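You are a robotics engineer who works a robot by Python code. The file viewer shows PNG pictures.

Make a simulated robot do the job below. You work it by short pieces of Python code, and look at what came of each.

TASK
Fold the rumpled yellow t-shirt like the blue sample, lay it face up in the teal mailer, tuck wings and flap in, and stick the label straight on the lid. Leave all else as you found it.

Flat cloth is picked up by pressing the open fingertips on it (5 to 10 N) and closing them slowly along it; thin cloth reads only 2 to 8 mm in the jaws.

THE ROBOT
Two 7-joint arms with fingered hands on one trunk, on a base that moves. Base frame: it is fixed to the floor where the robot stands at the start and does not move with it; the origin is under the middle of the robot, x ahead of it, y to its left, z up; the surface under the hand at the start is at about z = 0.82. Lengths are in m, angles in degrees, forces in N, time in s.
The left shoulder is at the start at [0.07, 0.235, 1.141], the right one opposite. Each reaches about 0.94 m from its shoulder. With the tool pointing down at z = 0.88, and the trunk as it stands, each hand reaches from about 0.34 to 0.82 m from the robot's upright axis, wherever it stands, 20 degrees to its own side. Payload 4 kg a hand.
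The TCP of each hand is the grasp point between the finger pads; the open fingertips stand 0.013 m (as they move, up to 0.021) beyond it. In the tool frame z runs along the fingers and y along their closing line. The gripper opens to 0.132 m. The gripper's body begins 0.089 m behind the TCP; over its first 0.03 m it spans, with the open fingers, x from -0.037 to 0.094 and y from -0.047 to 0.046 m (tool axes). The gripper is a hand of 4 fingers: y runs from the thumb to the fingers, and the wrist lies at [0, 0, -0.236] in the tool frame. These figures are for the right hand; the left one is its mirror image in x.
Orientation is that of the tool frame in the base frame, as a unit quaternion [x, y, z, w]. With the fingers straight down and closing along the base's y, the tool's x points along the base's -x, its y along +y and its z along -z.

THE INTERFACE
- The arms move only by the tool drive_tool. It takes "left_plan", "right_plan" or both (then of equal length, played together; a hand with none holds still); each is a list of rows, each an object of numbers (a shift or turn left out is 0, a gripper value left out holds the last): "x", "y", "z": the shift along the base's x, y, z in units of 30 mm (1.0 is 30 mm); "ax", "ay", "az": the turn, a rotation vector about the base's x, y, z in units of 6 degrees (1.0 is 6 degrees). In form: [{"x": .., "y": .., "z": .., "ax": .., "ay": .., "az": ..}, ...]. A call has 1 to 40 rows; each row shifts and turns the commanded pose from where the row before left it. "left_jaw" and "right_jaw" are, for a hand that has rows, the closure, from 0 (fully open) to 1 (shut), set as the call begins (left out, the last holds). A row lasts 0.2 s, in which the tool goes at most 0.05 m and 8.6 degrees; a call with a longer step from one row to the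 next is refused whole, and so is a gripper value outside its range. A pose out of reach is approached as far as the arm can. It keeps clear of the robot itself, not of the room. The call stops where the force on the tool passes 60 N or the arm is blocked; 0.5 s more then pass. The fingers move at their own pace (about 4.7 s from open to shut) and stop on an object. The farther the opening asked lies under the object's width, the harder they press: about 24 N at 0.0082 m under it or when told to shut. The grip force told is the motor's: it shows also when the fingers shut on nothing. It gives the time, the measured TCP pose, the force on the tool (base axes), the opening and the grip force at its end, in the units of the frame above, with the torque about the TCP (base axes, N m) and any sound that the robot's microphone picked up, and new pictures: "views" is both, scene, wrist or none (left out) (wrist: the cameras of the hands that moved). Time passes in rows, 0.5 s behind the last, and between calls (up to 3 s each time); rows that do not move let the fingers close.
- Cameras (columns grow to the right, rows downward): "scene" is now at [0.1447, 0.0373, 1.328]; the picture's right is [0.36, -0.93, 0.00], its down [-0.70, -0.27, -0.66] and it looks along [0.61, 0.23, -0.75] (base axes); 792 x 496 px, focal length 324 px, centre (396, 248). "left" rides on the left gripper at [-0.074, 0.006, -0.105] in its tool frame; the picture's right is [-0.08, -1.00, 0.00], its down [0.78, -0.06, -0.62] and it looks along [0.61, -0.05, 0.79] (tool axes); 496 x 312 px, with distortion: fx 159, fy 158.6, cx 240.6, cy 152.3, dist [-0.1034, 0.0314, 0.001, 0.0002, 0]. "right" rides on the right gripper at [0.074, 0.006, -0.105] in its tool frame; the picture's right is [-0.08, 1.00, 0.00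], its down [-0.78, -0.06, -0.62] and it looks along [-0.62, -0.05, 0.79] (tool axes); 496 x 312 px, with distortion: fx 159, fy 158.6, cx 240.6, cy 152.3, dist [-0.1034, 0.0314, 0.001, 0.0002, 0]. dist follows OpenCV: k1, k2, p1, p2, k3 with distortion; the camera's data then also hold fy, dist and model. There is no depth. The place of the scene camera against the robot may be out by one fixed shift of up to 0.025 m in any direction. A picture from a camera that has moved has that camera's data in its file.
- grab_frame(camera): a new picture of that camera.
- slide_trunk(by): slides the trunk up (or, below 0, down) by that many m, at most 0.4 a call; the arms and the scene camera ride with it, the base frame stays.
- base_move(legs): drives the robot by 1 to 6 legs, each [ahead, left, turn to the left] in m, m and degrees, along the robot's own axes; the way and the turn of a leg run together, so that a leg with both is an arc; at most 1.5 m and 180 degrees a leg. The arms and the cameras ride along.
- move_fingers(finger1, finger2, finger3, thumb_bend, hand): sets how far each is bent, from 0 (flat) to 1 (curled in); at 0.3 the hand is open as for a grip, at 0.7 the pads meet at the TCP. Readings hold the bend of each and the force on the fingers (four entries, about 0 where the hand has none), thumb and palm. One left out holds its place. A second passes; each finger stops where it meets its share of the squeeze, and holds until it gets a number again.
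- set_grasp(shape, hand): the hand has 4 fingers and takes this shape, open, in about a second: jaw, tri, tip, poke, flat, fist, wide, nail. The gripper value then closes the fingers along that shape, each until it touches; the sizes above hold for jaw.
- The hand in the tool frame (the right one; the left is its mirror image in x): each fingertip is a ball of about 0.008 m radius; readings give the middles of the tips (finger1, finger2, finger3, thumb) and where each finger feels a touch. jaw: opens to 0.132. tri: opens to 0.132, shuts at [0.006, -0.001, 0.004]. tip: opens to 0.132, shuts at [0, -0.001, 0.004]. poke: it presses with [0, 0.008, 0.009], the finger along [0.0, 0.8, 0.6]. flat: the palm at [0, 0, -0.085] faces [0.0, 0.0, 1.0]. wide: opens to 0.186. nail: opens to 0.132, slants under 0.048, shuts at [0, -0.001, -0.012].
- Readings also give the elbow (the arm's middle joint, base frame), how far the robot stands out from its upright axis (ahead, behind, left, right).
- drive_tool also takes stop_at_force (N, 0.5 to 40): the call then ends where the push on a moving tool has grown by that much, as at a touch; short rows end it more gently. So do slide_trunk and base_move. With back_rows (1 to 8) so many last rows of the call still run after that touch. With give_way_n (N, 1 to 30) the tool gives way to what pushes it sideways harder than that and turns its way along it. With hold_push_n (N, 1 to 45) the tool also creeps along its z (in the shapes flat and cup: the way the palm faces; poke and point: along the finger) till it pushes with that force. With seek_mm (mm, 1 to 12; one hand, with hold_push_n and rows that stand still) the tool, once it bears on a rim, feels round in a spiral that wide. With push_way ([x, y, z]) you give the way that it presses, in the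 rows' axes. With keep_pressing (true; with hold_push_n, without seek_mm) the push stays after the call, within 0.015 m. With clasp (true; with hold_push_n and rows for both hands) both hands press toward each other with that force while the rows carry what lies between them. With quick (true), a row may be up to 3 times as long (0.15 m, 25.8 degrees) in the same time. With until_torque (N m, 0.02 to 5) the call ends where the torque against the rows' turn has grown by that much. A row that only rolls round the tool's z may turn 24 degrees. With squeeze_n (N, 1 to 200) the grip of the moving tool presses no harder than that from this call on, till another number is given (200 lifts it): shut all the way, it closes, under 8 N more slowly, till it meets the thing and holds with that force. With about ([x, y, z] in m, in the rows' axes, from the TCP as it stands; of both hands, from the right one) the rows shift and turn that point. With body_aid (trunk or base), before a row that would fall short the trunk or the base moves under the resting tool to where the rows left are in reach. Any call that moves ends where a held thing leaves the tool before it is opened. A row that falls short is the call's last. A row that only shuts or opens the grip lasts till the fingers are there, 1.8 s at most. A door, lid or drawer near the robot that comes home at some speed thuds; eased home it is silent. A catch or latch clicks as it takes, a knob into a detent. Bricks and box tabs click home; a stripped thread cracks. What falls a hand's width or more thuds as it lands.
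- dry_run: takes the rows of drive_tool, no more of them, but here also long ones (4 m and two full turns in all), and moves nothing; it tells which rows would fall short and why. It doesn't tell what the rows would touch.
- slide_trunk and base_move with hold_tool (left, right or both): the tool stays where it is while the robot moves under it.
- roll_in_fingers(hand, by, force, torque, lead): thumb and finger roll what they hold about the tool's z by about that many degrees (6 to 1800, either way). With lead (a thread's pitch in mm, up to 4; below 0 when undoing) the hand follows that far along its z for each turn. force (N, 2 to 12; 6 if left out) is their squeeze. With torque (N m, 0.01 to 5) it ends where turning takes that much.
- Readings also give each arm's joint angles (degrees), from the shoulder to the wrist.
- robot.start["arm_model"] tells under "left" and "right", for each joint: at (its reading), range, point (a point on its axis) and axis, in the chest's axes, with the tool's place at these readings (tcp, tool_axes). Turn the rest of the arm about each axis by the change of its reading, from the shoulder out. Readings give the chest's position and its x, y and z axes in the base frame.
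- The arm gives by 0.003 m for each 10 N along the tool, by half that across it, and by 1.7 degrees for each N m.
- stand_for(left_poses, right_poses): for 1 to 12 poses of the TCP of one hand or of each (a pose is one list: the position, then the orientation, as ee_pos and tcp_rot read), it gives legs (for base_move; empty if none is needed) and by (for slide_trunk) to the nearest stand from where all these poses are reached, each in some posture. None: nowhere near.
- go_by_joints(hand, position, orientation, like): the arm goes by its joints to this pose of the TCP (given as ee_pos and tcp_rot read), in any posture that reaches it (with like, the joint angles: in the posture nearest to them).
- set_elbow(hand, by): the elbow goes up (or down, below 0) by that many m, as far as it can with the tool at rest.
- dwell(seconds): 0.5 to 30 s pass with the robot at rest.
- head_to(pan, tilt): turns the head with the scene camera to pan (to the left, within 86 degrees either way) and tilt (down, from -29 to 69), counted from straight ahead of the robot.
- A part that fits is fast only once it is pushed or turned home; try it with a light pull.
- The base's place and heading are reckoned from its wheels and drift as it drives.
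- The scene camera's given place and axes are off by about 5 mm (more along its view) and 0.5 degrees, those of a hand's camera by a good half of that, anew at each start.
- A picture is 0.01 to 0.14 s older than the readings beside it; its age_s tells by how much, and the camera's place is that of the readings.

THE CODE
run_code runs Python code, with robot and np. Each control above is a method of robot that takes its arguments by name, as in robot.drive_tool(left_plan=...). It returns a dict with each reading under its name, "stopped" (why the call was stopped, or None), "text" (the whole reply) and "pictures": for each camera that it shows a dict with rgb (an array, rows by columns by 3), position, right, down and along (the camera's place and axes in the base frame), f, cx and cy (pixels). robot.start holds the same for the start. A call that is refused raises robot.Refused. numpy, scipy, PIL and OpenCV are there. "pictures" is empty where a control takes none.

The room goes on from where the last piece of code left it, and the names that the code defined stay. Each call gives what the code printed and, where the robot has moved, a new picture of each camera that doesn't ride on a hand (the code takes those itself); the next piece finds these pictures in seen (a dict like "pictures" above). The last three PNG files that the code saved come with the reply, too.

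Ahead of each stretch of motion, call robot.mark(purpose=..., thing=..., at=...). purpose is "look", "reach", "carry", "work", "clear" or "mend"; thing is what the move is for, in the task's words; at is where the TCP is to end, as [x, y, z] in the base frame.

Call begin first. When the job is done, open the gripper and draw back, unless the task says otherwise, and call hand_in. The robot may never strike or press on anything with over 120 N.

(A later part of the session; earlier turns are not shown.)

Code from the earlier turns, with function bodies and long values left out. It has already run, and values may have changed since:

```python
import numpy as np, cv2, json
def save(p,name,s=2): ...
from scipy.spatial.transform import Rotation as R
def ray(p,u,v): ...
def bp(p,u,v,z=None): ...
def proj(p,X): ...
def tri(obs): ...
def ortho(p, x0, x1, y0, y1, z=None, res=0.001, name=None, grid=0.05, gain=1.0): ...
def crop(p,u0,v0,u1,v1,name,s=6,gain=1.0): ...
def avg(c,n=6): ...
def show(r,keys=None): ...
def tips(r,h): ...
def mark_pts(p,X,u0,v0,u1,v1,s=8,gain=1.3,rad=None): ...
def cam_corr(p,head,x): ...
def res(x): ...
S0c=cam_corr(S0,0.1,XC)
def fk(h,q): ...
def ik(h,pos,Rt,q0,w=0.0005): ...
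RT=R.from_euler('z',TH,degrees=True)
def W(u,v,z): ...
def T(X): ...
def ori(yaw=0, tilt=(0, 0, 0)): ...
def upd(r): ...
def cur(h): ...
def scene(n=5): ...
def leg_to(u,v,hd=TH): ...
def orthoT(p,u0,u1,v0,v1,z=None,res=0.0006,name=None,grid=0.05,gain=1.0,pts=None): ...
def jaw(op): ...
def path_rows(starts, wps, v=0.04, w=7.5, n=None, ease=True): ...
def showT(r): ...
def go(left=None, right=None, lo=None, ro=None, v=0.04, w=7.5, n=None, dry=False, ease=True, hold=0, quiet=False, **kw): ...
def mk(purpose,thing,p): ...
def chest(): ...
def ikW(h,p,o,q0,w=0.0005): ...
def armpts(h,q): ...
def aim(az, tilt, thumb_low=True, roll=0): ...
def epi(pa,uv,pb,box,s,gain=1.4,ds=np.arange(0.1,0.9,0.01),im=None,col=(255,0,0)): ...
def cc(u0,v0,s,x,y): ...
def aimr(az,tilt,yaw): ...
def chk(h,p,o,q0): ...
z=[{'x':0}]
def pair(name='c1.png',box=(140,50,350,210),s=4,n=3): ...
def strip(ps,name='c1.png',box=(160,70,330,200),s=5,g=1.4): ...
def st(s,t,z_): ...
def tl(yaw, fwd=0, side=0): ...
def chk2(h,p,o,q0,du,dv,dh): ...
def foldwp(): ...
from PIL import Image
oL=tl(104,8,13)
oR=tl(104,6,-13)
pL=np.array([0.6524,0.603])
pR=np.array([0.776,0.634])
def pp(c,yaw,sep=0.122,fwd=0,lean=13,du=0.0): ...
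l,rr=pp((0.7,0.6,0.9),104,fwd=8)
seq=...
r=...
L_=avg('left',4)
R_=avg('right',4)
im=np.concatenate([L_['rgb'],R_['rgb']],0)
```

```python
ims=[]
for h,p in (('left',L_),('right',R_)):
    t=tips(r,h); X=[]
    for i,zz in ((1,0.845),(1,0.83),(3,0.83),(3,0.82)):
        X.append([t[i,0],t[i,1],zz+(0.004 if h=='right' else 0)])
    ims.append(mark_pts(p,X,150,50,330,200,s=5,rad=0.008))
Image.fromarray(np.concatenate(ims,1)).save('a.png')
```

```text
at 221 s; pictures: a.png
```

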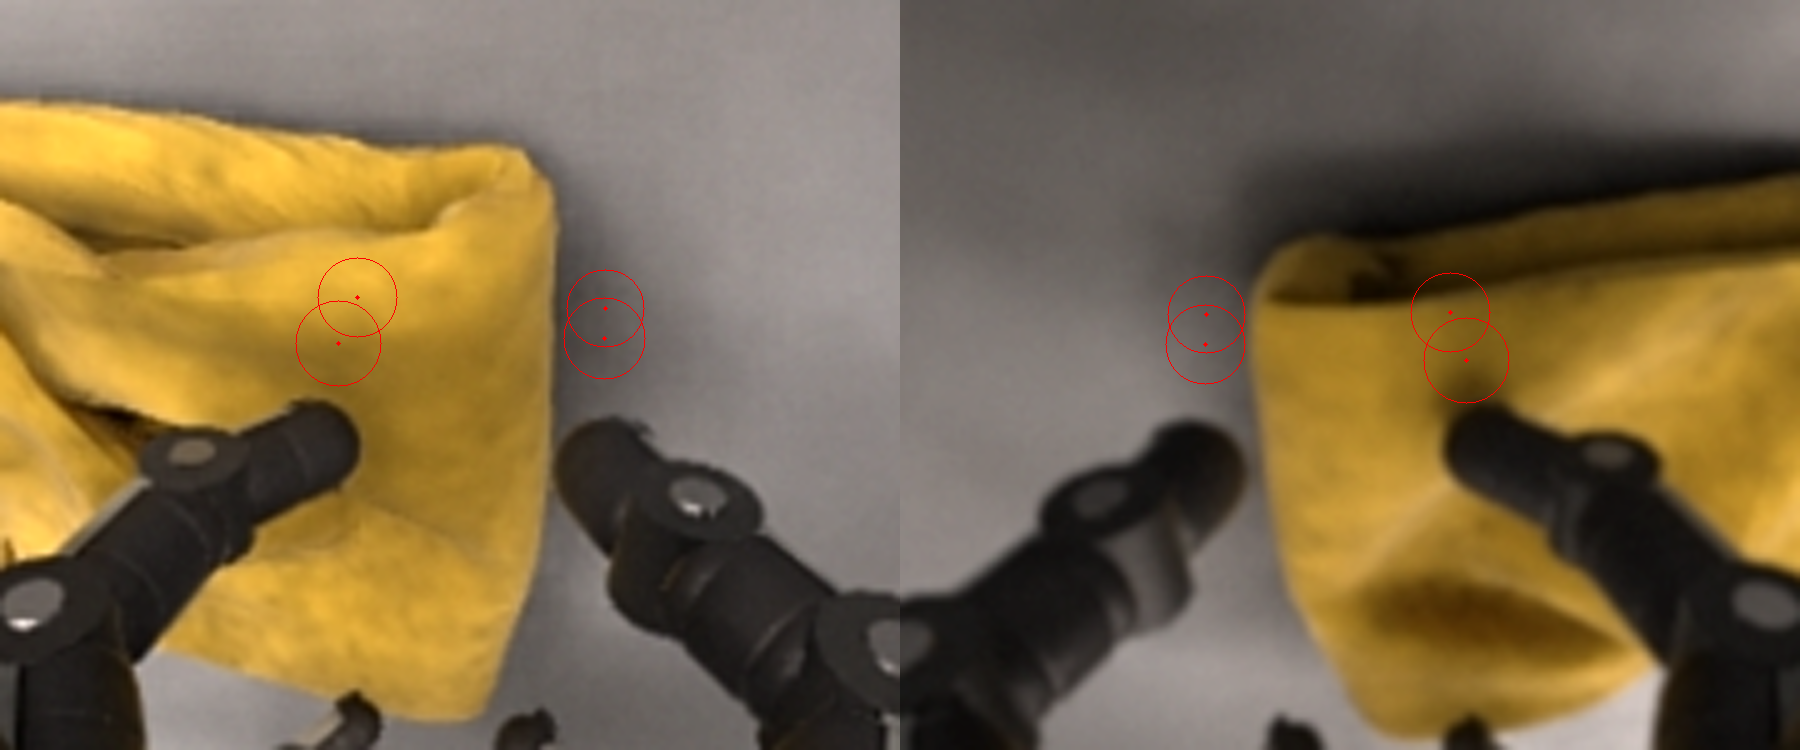

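```python
pL=np.array([0.6520,0.6045]); pR=np.array([0.772,0.635])
r=go([((*pL,0.841),oL)],[((*pR,0.846),oR)],v=0.012,quiet=True)
showT(r)
r=upd(robot.drive_tool(left_plan=z*4,right_plan=z*4,hold_push_n=7.5)); showT(r)
L0=avg('left',2);R0=avg('right',2)
r=upd(robot.drive_tool(left_plan=z*8,right_plan=z*8,left_jaw=1.0,right_jaw=1.0,hold_push_n=7.5)); showT(r)
L_=avg('left',3);R_=avg('right',3)
im=np.concatenate([np.concatenate([a['rgb'][40:220,120:360],b['rgb'][40:220,120:360]],1) for a,b in ((L0,R0),(L_,R_))],0)
Image.fromarray(np.clip(im*1.3,0,255).astype(np.uint8)).resize((1440,1080),Image.LANCZOS).save('c.png')
```

```text
t 222.0 stopped None
  left uvz [0.6519 0.6046 0.8413] F [0.2 0.6 0.3] op 0.0316 gf 0.1 ff [0.0, 0.0, 0.0, 0.1, 0.0, 0.0] q [83, -5, -120, 113, -67, -33, 130]
  right uvz [0.7715 0.6347 0.8469] F [ 0.1 -0.3  0.7] op 0.0321 gf 0.1 ff [0.2, 0.1, 0.0, 0.0, 0.0, 0.0] q [89, -2, -122, 77, -69, 15, -114]
  >> left joints allow a turn about the tool's z of: [160.0, -50.0]
  >> right joints allow a turn about the tool's z of: [290.0, -70.0]
t 223.3 stopped None
  left uvz [0.6531 0.6045 0.8376] F [-1.1  1.   7.3] op 0.0327 gf 0.0 ff [0.0, 0.1, 0.0, 0.0, 5.2, 0.1] q [83, -5, -120, 112, -67, -33, 129]
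  right uvz [0.7703 0.6343 0.8417] F [ 0.5 -0.1  6.6] op 0.0329 gf 0.0 ff [0.0, 0.0, 0.0, 0.0, 1.2, 0.0] q [88, -2, -123, 77, -69, 15, -115]
  >> left joints allow a turn about the tool's z of: [150.0, -50.0]
  >> right joints allow a turn about the tool's z of: [290.0, -70.0]
t 227.4 stopped None
  left uvz [0.6543 0.6039 0.836 ] F [ 1.2 -0.1  8.1] op 0.0081 gf 24.0 ff [0.0, 0.0, 0.0, 0.1, 0.0, 0.0] q [83, -5, -120, 112, -66, -33, 129]
  right uvz [0.7705 0.6331 0.8408] F [-0.1 -0.8  7.4] op 0.0122 gf 24.6 ff [0.1, 0.0, 0.0, 0.1, 0.1, 0.0] q [88, -2, -123, 77, -69, 15, -115]
  >> left joints allow a turn about the tool's z of: [310.0, -50.0]
  >> right joints allow a turn about the tool's z of: [290.0, -70.0]
at 228 s; pictures: scene, c.png
```

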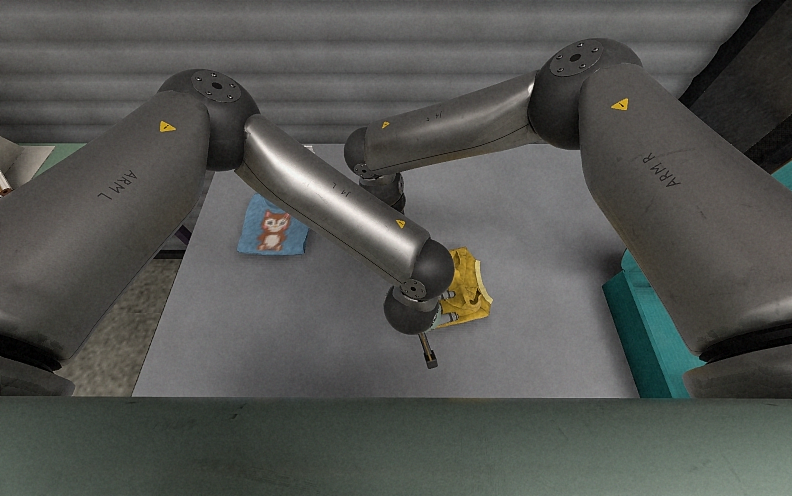

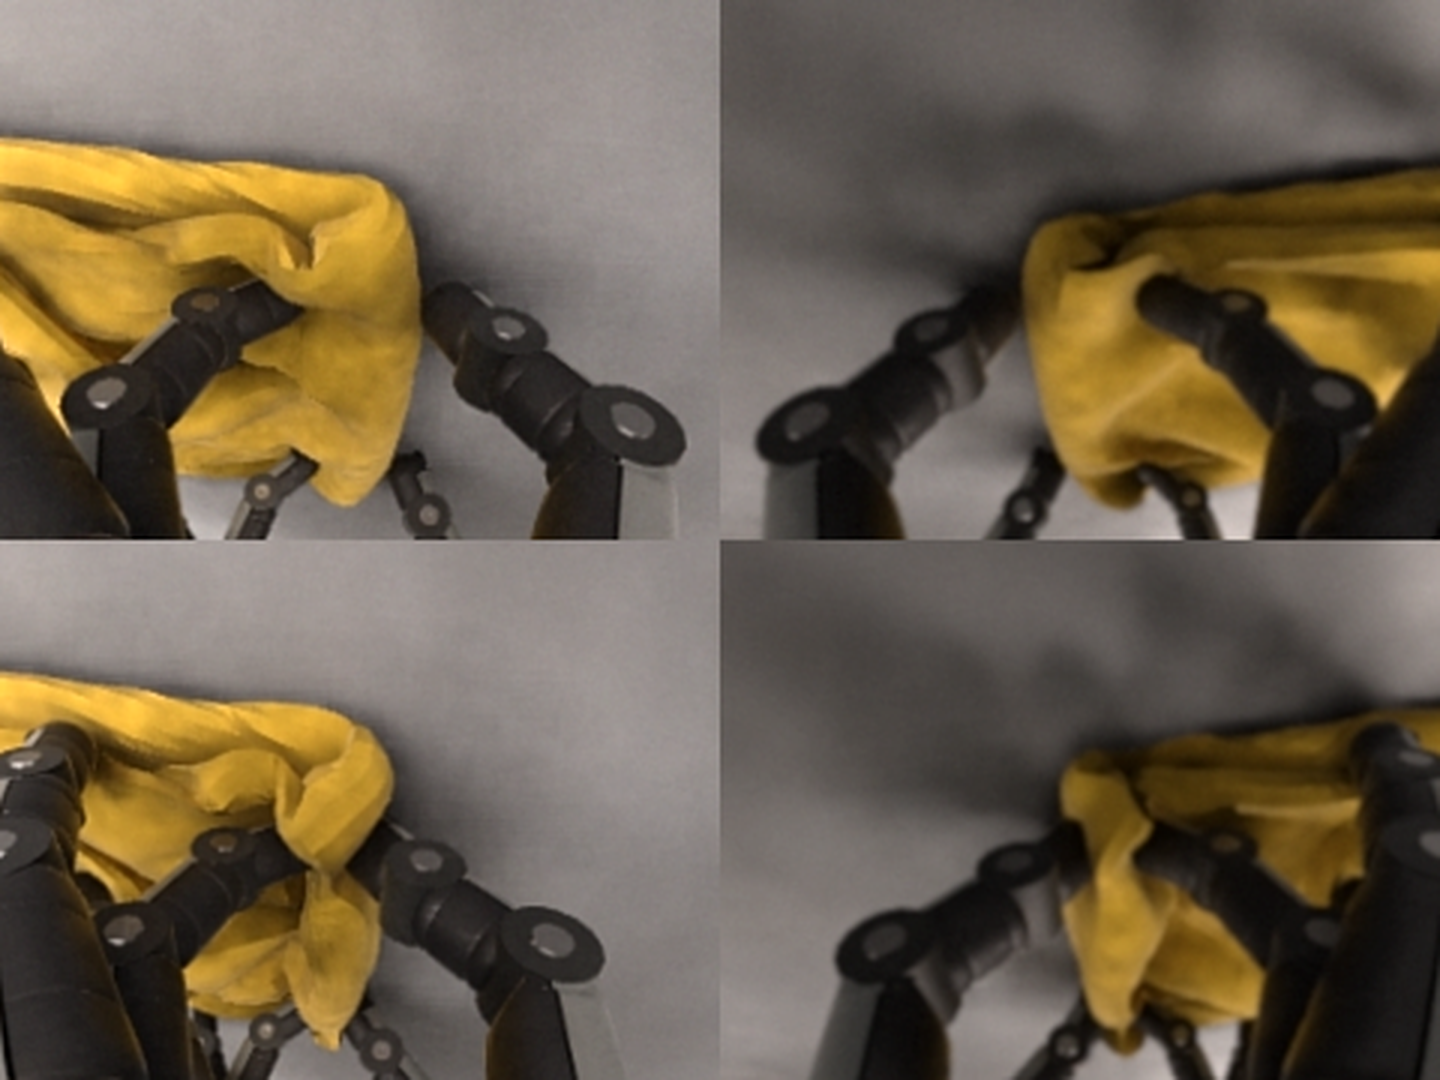

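```python
for h in ('left','right'): print(r[h+'_bend'],r[h+'_fingertips'])
mk('carry','folded yellow t-shirt to the teal mailer',(0.725,0.57,1.04))
SEP=0.121
seq=[pp((0.714,0.612,0.875),104,sep=SEP,fwd=6),pp((0.720,0.585,0.95),104,sep=SEP,fwd=3),pp((0.725,0.57,1.045),100,sep=SEP,fwd=0)]
r=go([s[0] for s in seq],[s[1] for s in seq],v=0.02)
L_=avg('left',3);R_=avg('right',3)
im=np.concatenate([L_['rgb'],R_['rgb']],0)
Image.fromarray(np.clip(im*1.3,0,255).astype(np.uint8)).resize((992,1248),Image.LANCZOS).save('c.png')
```

```text
[0.26, 0.65, 0.18, 0.7] [[-0.0226, 0.0781, 0.0034], [-0.0002, 0.017, 0.0029], [0.023, 0.0843, 0.0017], [0.0001, -0.0035, 0.003]]
[0.26, 0.64, 0.18, 0.7] [[0.0231, 0.0789, 0.004], [0.0001, 0.02, 0.003], [-0.0233, 0.0847, 0.0006], [0.0006, -0.0018, 0.0017]]
t 231.6 stopped None
  left uvz [0.6655 0.5596 1.0421] F [ 0.4  0.3 -0.6] op 0.0076 gf 23.5 ff [0.0, 0.0, 0.0, 0.1, 0.0, 0.0] q [118, -13, -104, 115, -70, 8, 136]
  right uvz [0.7841 0.5812 1.0414] F [-0.2  0.  -0.4] op 0.0116 gf 24.3 ff [0.0, 0.1, 0.1, 0.0, 0.0, 0.0] q [113, 16, -117, 98, -71, 31, -110]
  >> left joints allow a turn about the tool's z of: [130.0, -40.0]
  >> right joints allow a turn about the tool's z of: [280.0, -70.0]
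at 232 s; pictures: scene, c.png
```

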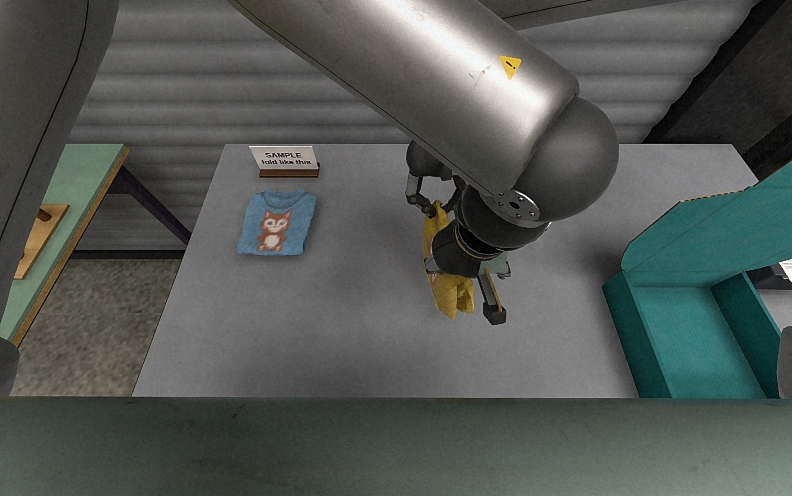

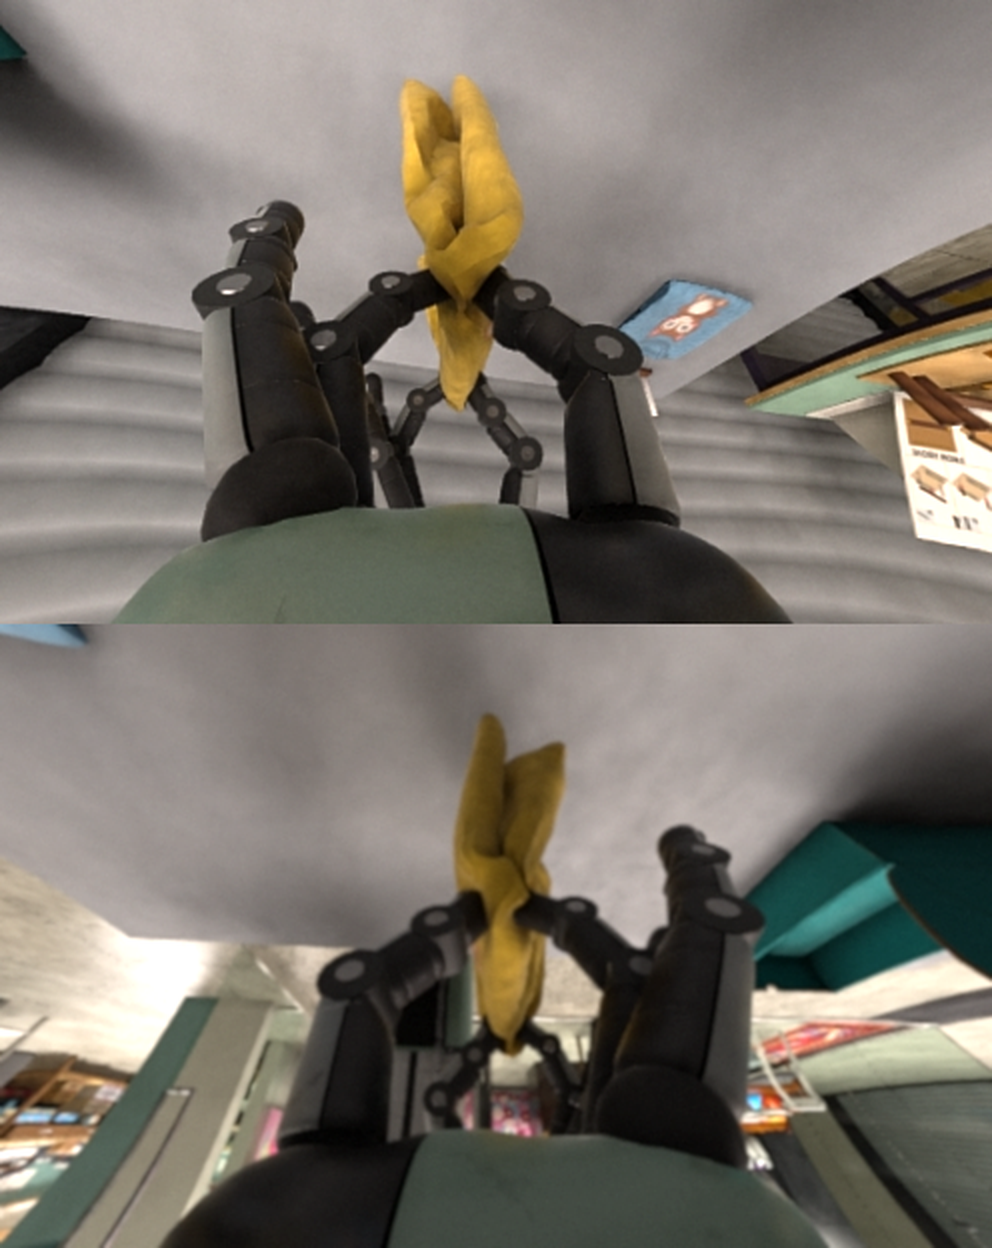

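```python
seq=[pp((0.73,0.60,1.08),68,sep=SEP,fwd=-4),pp((0.74,0.64,1.105),33,sep=SEP,fwd=-12),pp((0.75,0.66,1.115),0,sep=SEP,fwd=-20)]
d=go([s[0] for s in seq],[s[1] for s in seq],v=0.02,w=6,dry=True)
if 'short' not in d['text']:
    r=go([s[0] for s in seq],[s[1] for s in seq],v=0.02,w=6)
    L_=avg('left',3);R_=avg('right',3);P=scene(4)
    im=np.concatenate([L_['rgb'],R_['rgb']],0)
    Image.fromarray(np.clip(im*1.3,0,255).astype(np.uint8)).resize((992,1248),Image.LANCZOS).save('c.png')
    crop(P,280,150,520,350,'a.png',5,1.3)
```

```text
20 rows: every row is in reach
left fingertips at the last pose, as now bent (base frame): [[0.593, 0.814, 1.079], [0.65, 0.798, 1.106], [0.586, 0.769, 1.089], [0.668, 0.8, 1.113]]
right fingertips at the last pose, as now bent (base frame): [[0.611, 0.65, 1.08], [0.662, 0.678, 1.106], [0.595, 0.692, 1.09], [0.681, 0.68, 1.114]]
t 240.0 stopped None
  left uvz [0.7502 0.7209 1.1146] F [ 0.3 -0.6 -0.5] op 0.0073 gf 24.2 ff [0.0, 0.0, 0.1, 0.0, 0.1, 0.1] q [128, 32, -113, 137, -57, -2, 12]
  right uvz [0.75   0.5999 1.1151] F [-0.   0.5 -0.3] op 0.0108 gf 23.5 ff [0.1, 0.1, 0.1, 0.0, 0.1, 0.0] q [115, 34, -98, 137, -71, -4, 12]
  >> left joints allow a turn about the tool's z of: [180.0, -160.0]
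  >> right joints allow a turn about the tool's z of: [160.0, -180.0]
at 240 s; pictures: scene, c.png, a.png
```

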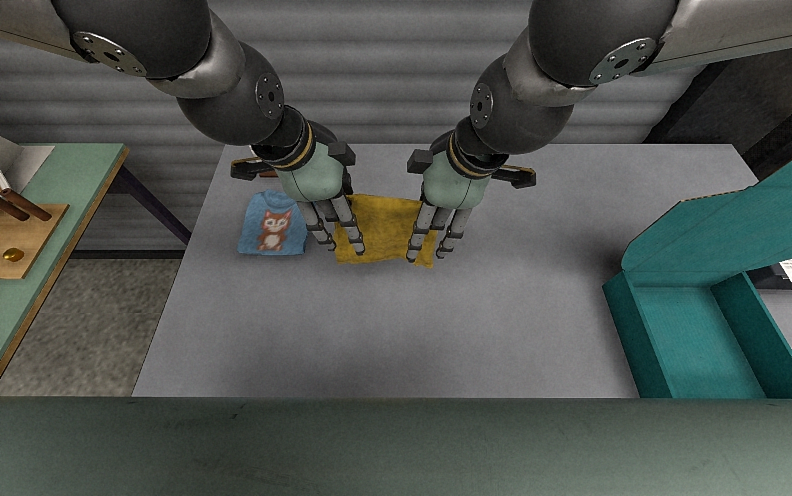

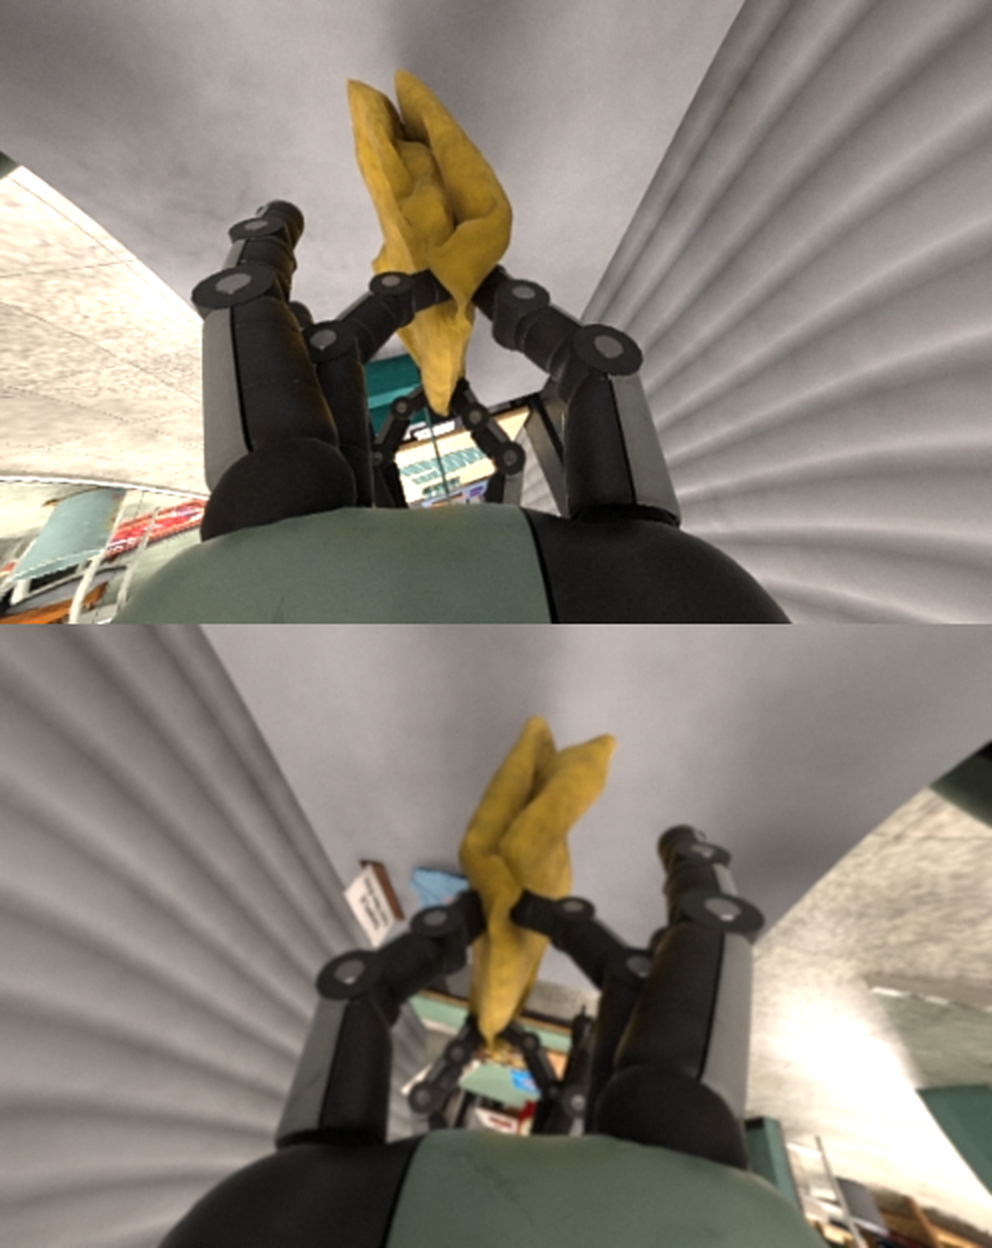

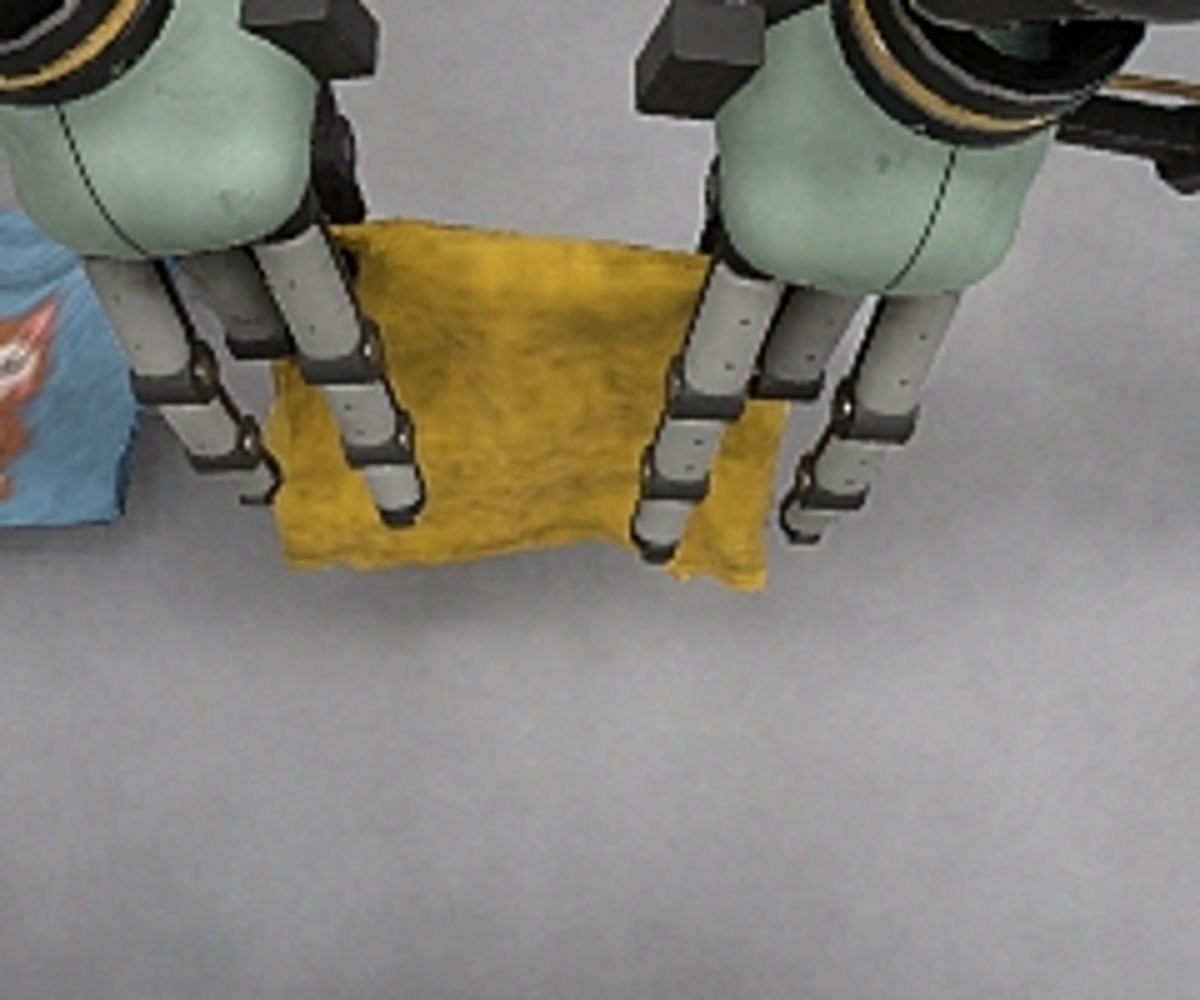

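```python
for nm,o in (('hemL',[(L_,174.5,39.5),(P,337.1,263.7)]),('hemR',[(R_,306.5,57),(P,432.5,267.5)])):
    X=tri(o); print(nm,X, T(X[0]) if isinstance(X,tuple) else T(X))
for lean in (13,9):
    s2=[pp((0.855,0.66,1.02),0,fwd=-35,lean=lean,sep=SEP),pp((0.68,0.66,0.852),0,fwd=10,lean=lean,sep=SEP)]
    d=go([s[0] for s in s2],[s[1] for s in s2],dry=True)
crop(P,590,150,792,400,'a.png',5,1.5)
save(S0c,'b.png')
print(r['stands out'],r['robot x, y, heading'],T(np.array([*r['robot x, y, heading'][:2],0])))
```

```text
hemL (array([0.6275, 0.8298, 0.9532]), [0.001190202616234906, 0.0011902026162349784]) [0.7161 0.7546 0.9532]
hemR (array([0.6395, 0.6539, 0.9672]), [0.0038380517936922928, 0.003838051793692162]) [0.7084 0.5785 0.9672]
13 rows: every row is in reach
left fingertips at the last pose, as now bent (base frame): [[0.514, 0.805, 0.857], [0.578, 0.789, 0.852], [0.515, 0.76, 0.871], [0.597, 0.792, 0.849]]
right fingertips at the last pose, as now bent (base frame): [[0.533, 0.641, 0.856], [0.591, 0.67, 0.852], [0.524, 0.684, 0.871], [0.61, 0.672, 0.85]]
13 rows: every row is in reach
left fingertips at the last pose, as now bent (base frame): [[0.515, 0.805, 0.858], [0.578, 0.79, 0.852], [0.514, 0.76, 0.869], [0.597, 0.792, 0.849]]
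right fingertips at the last pose, as now bent (base frame): [[0.534, 0.641, 0.858], [0.591, 0.67, 0.852], [0.523, 0.685, 0.869], [0.61, 0.672, 0.85]]
[0.48, 0.29, 0.47, 0.48] [0.2305, 0.6881, 6.9] [0.3058 0.6581 0.    ]
at 240 s; pictures: scene, a.png, b.png
```

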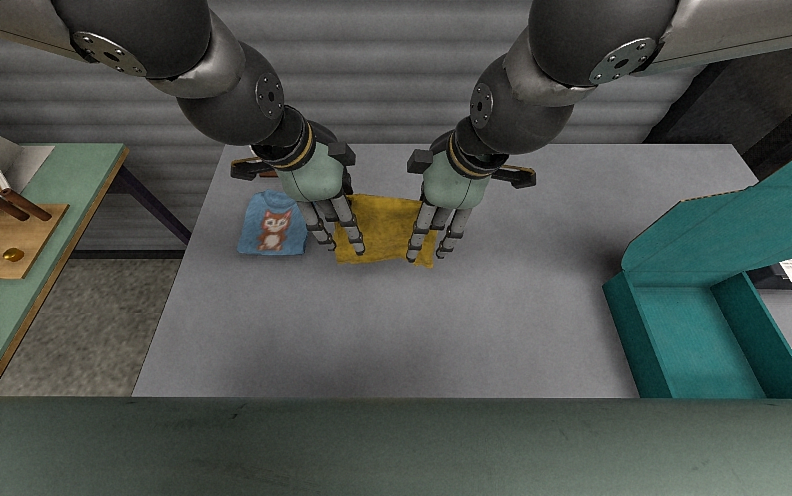

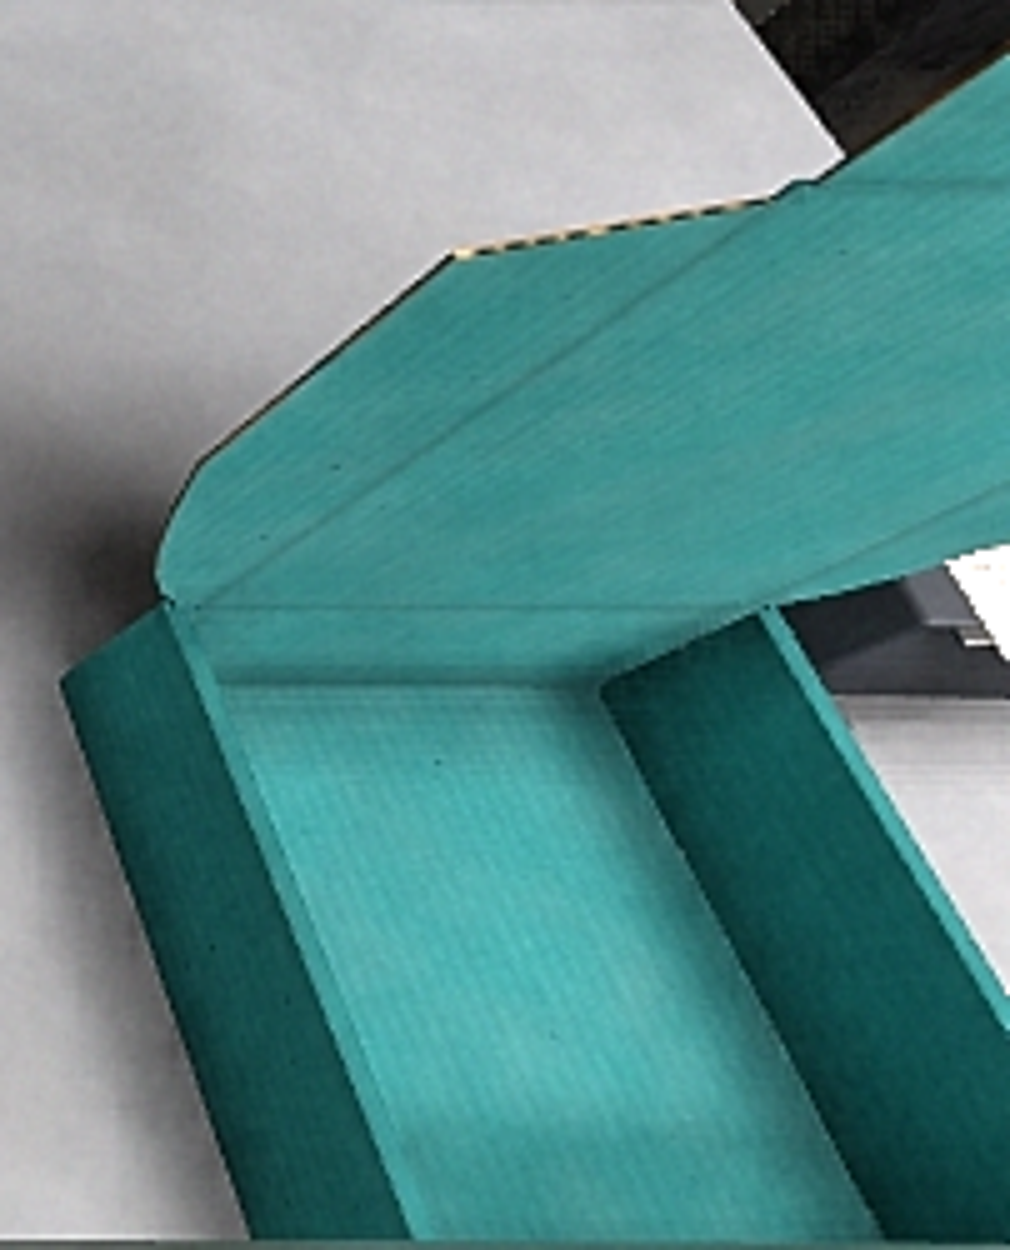

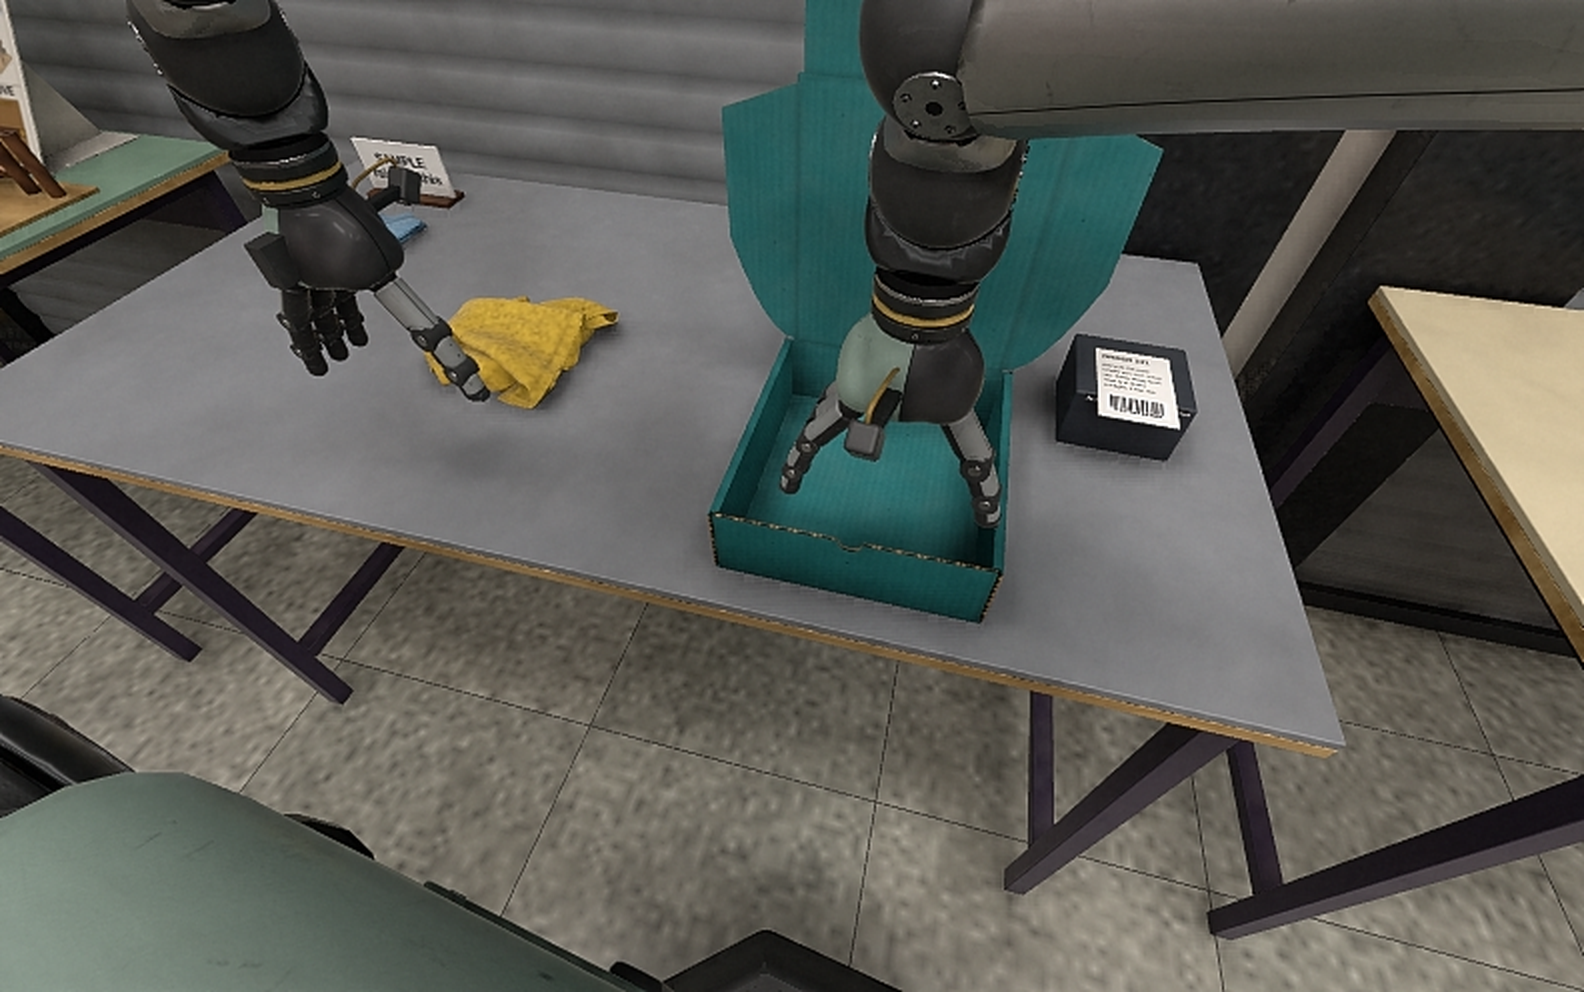

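```python
print(T(np.array(r['left_elbow'])),T(np.array(r['right_elbow'])))
mk('carry','folded yellow t-shirt to the teal mailer',(0.585,0.04,1.115))
l1=leg_to(0.16,0.47,6.9)
l2=list(R.from_euler('z',-6.9,degrees=True).apply(W(0.145,0.04,0)-W(0.16,0.47,0))[:2])+[0.0]
l2=[float(x) for x in l2]
print(l1,l2)
r=upd(robot.base_move(legs=[l1,l2])); showT(r)
print(r['robot x, y, heading'],T(np.array([*r['robot x, y, heading'][:2],0])))
L_=avg('left',3);R_=avg('right',3);P=scene(4)
im=np.concatenate([L_['rgb'],R_['rgb']],0)
Image.fromarray(np.clip(im*1.3,0,255).astype(np.uint8)).resize((992,1248),Image.LANCZOS).save('c.png')
save(P,'s.png')
```

```text
[0.6315 1.0565 1.502 ] [0.6635 0.2535 1.4478]
[-0.14740134674235475, -0.18683892746984476, 0.0] [-0.018751839110263364, -0.42985272888511805, 0.0]
t 244.5 stopped None
  left uvz [0.5866 0.0917 1.1143] F [ 0.4 -0.3 -0.3] op 0.0073 gf 24.2 ff [0.0, 0.0, 0.0, 0.0, 0.0, 0.0] q [128, 32, -113, 137, -57, -2, 12]
  right uvz [ 0.5869 -0.0289  1.115 ] F [-0.5  0.6 -0.5] op 0.0108 gf 23.9 ff [0.1, 0.0, 0.0, 0.1, 0.1, 0.1] q [115, 34, -98, 137, -71, -4, 12]
[0.1441, 0.0396, 7.0] [0.1476 0.0233 0.    ]
at 245 s; pictures: scene, c.png, s.png
```

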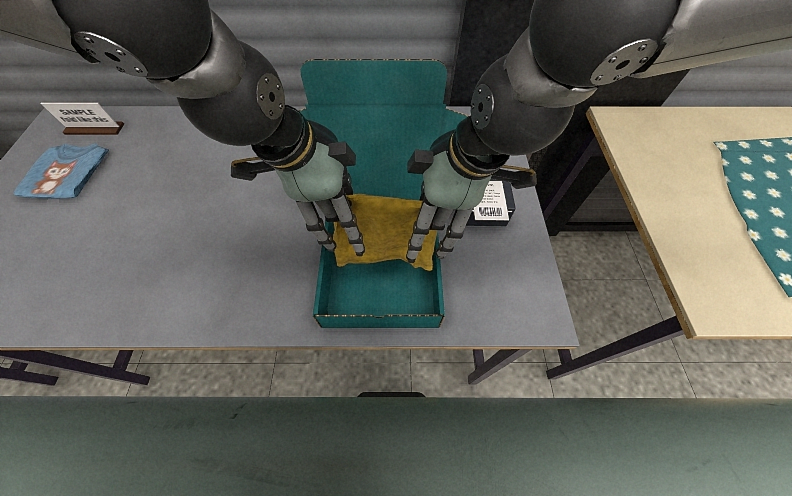

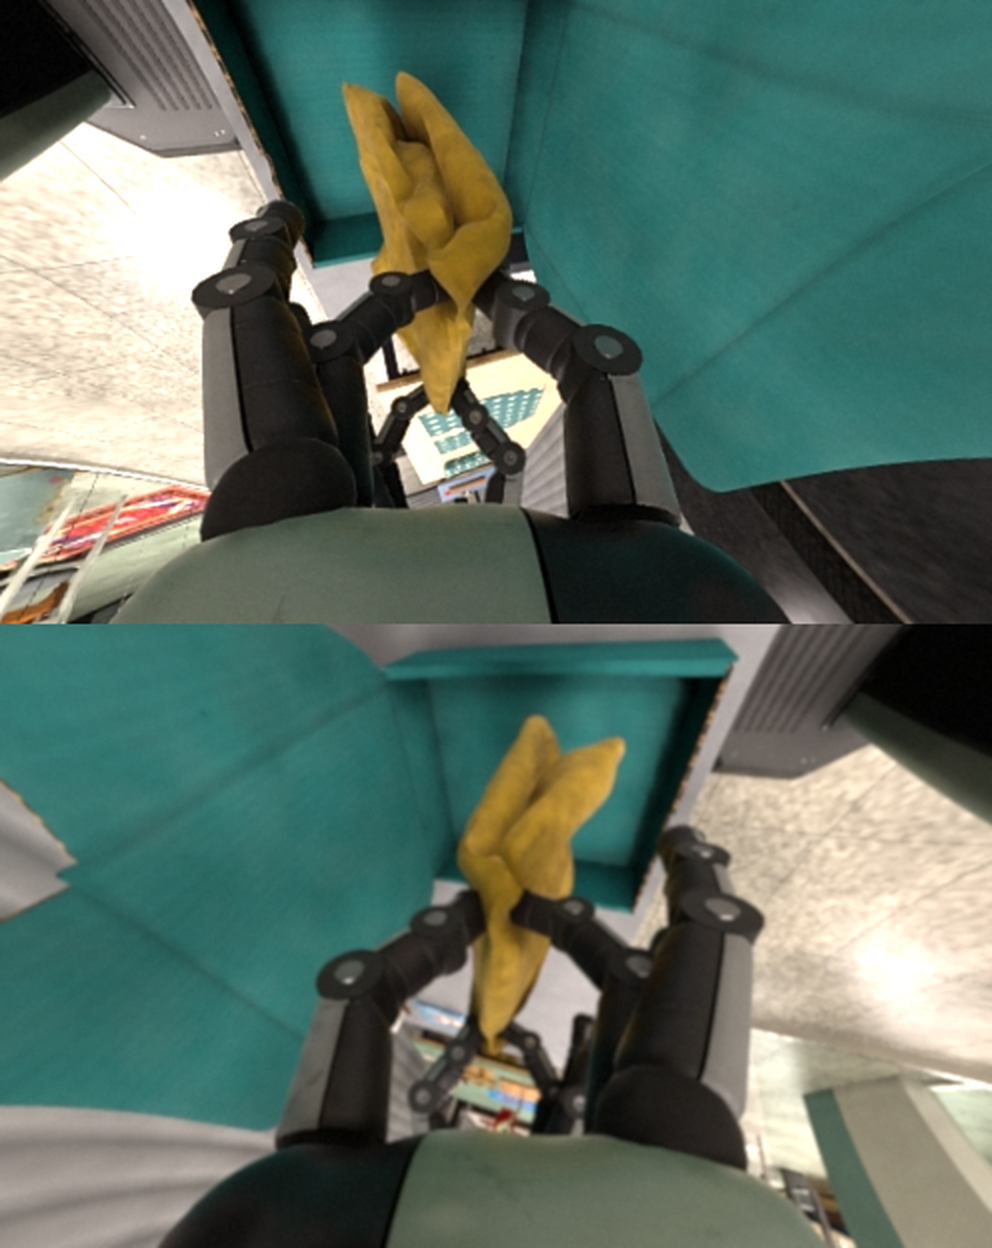

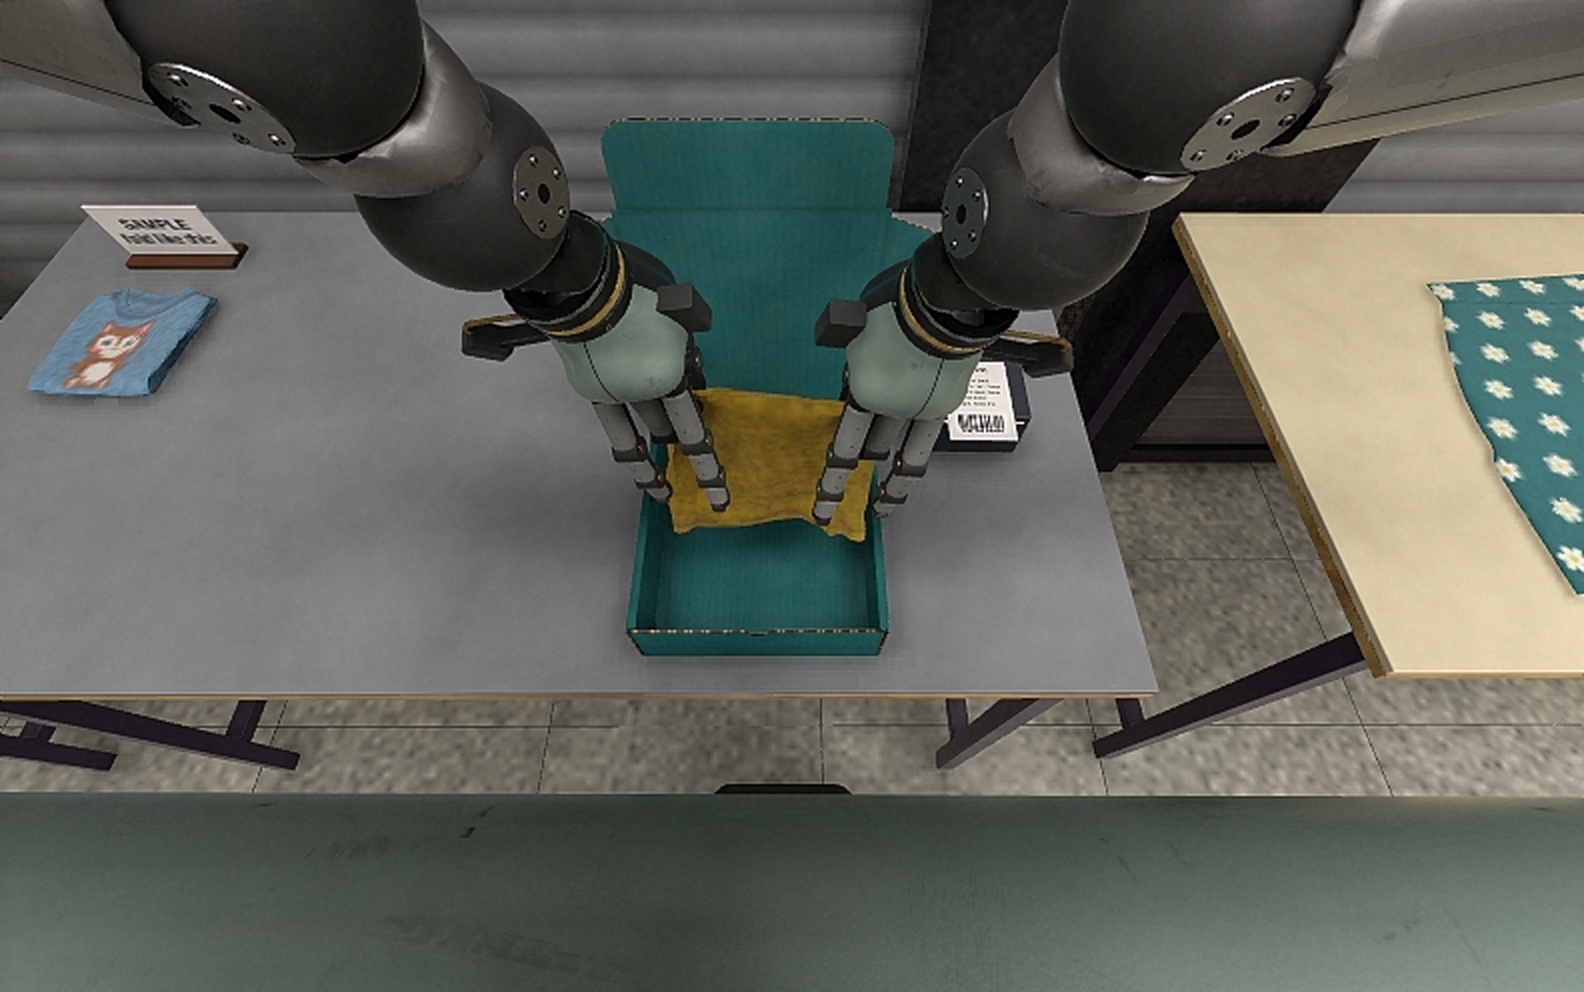

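```python
P=scene(8); P1=P; R1=avg('right',6); L1=avg('left',6)
crop(P,300,270,460,340,'a.png',10,1.6)
crop(R1,170,0,400,160,'b.png',6,1.5)
crop(P,280,50,480,130,'c.png',8,1.5)
```

```text
at 245 s; pictures: a.png, b.png, c.png
```

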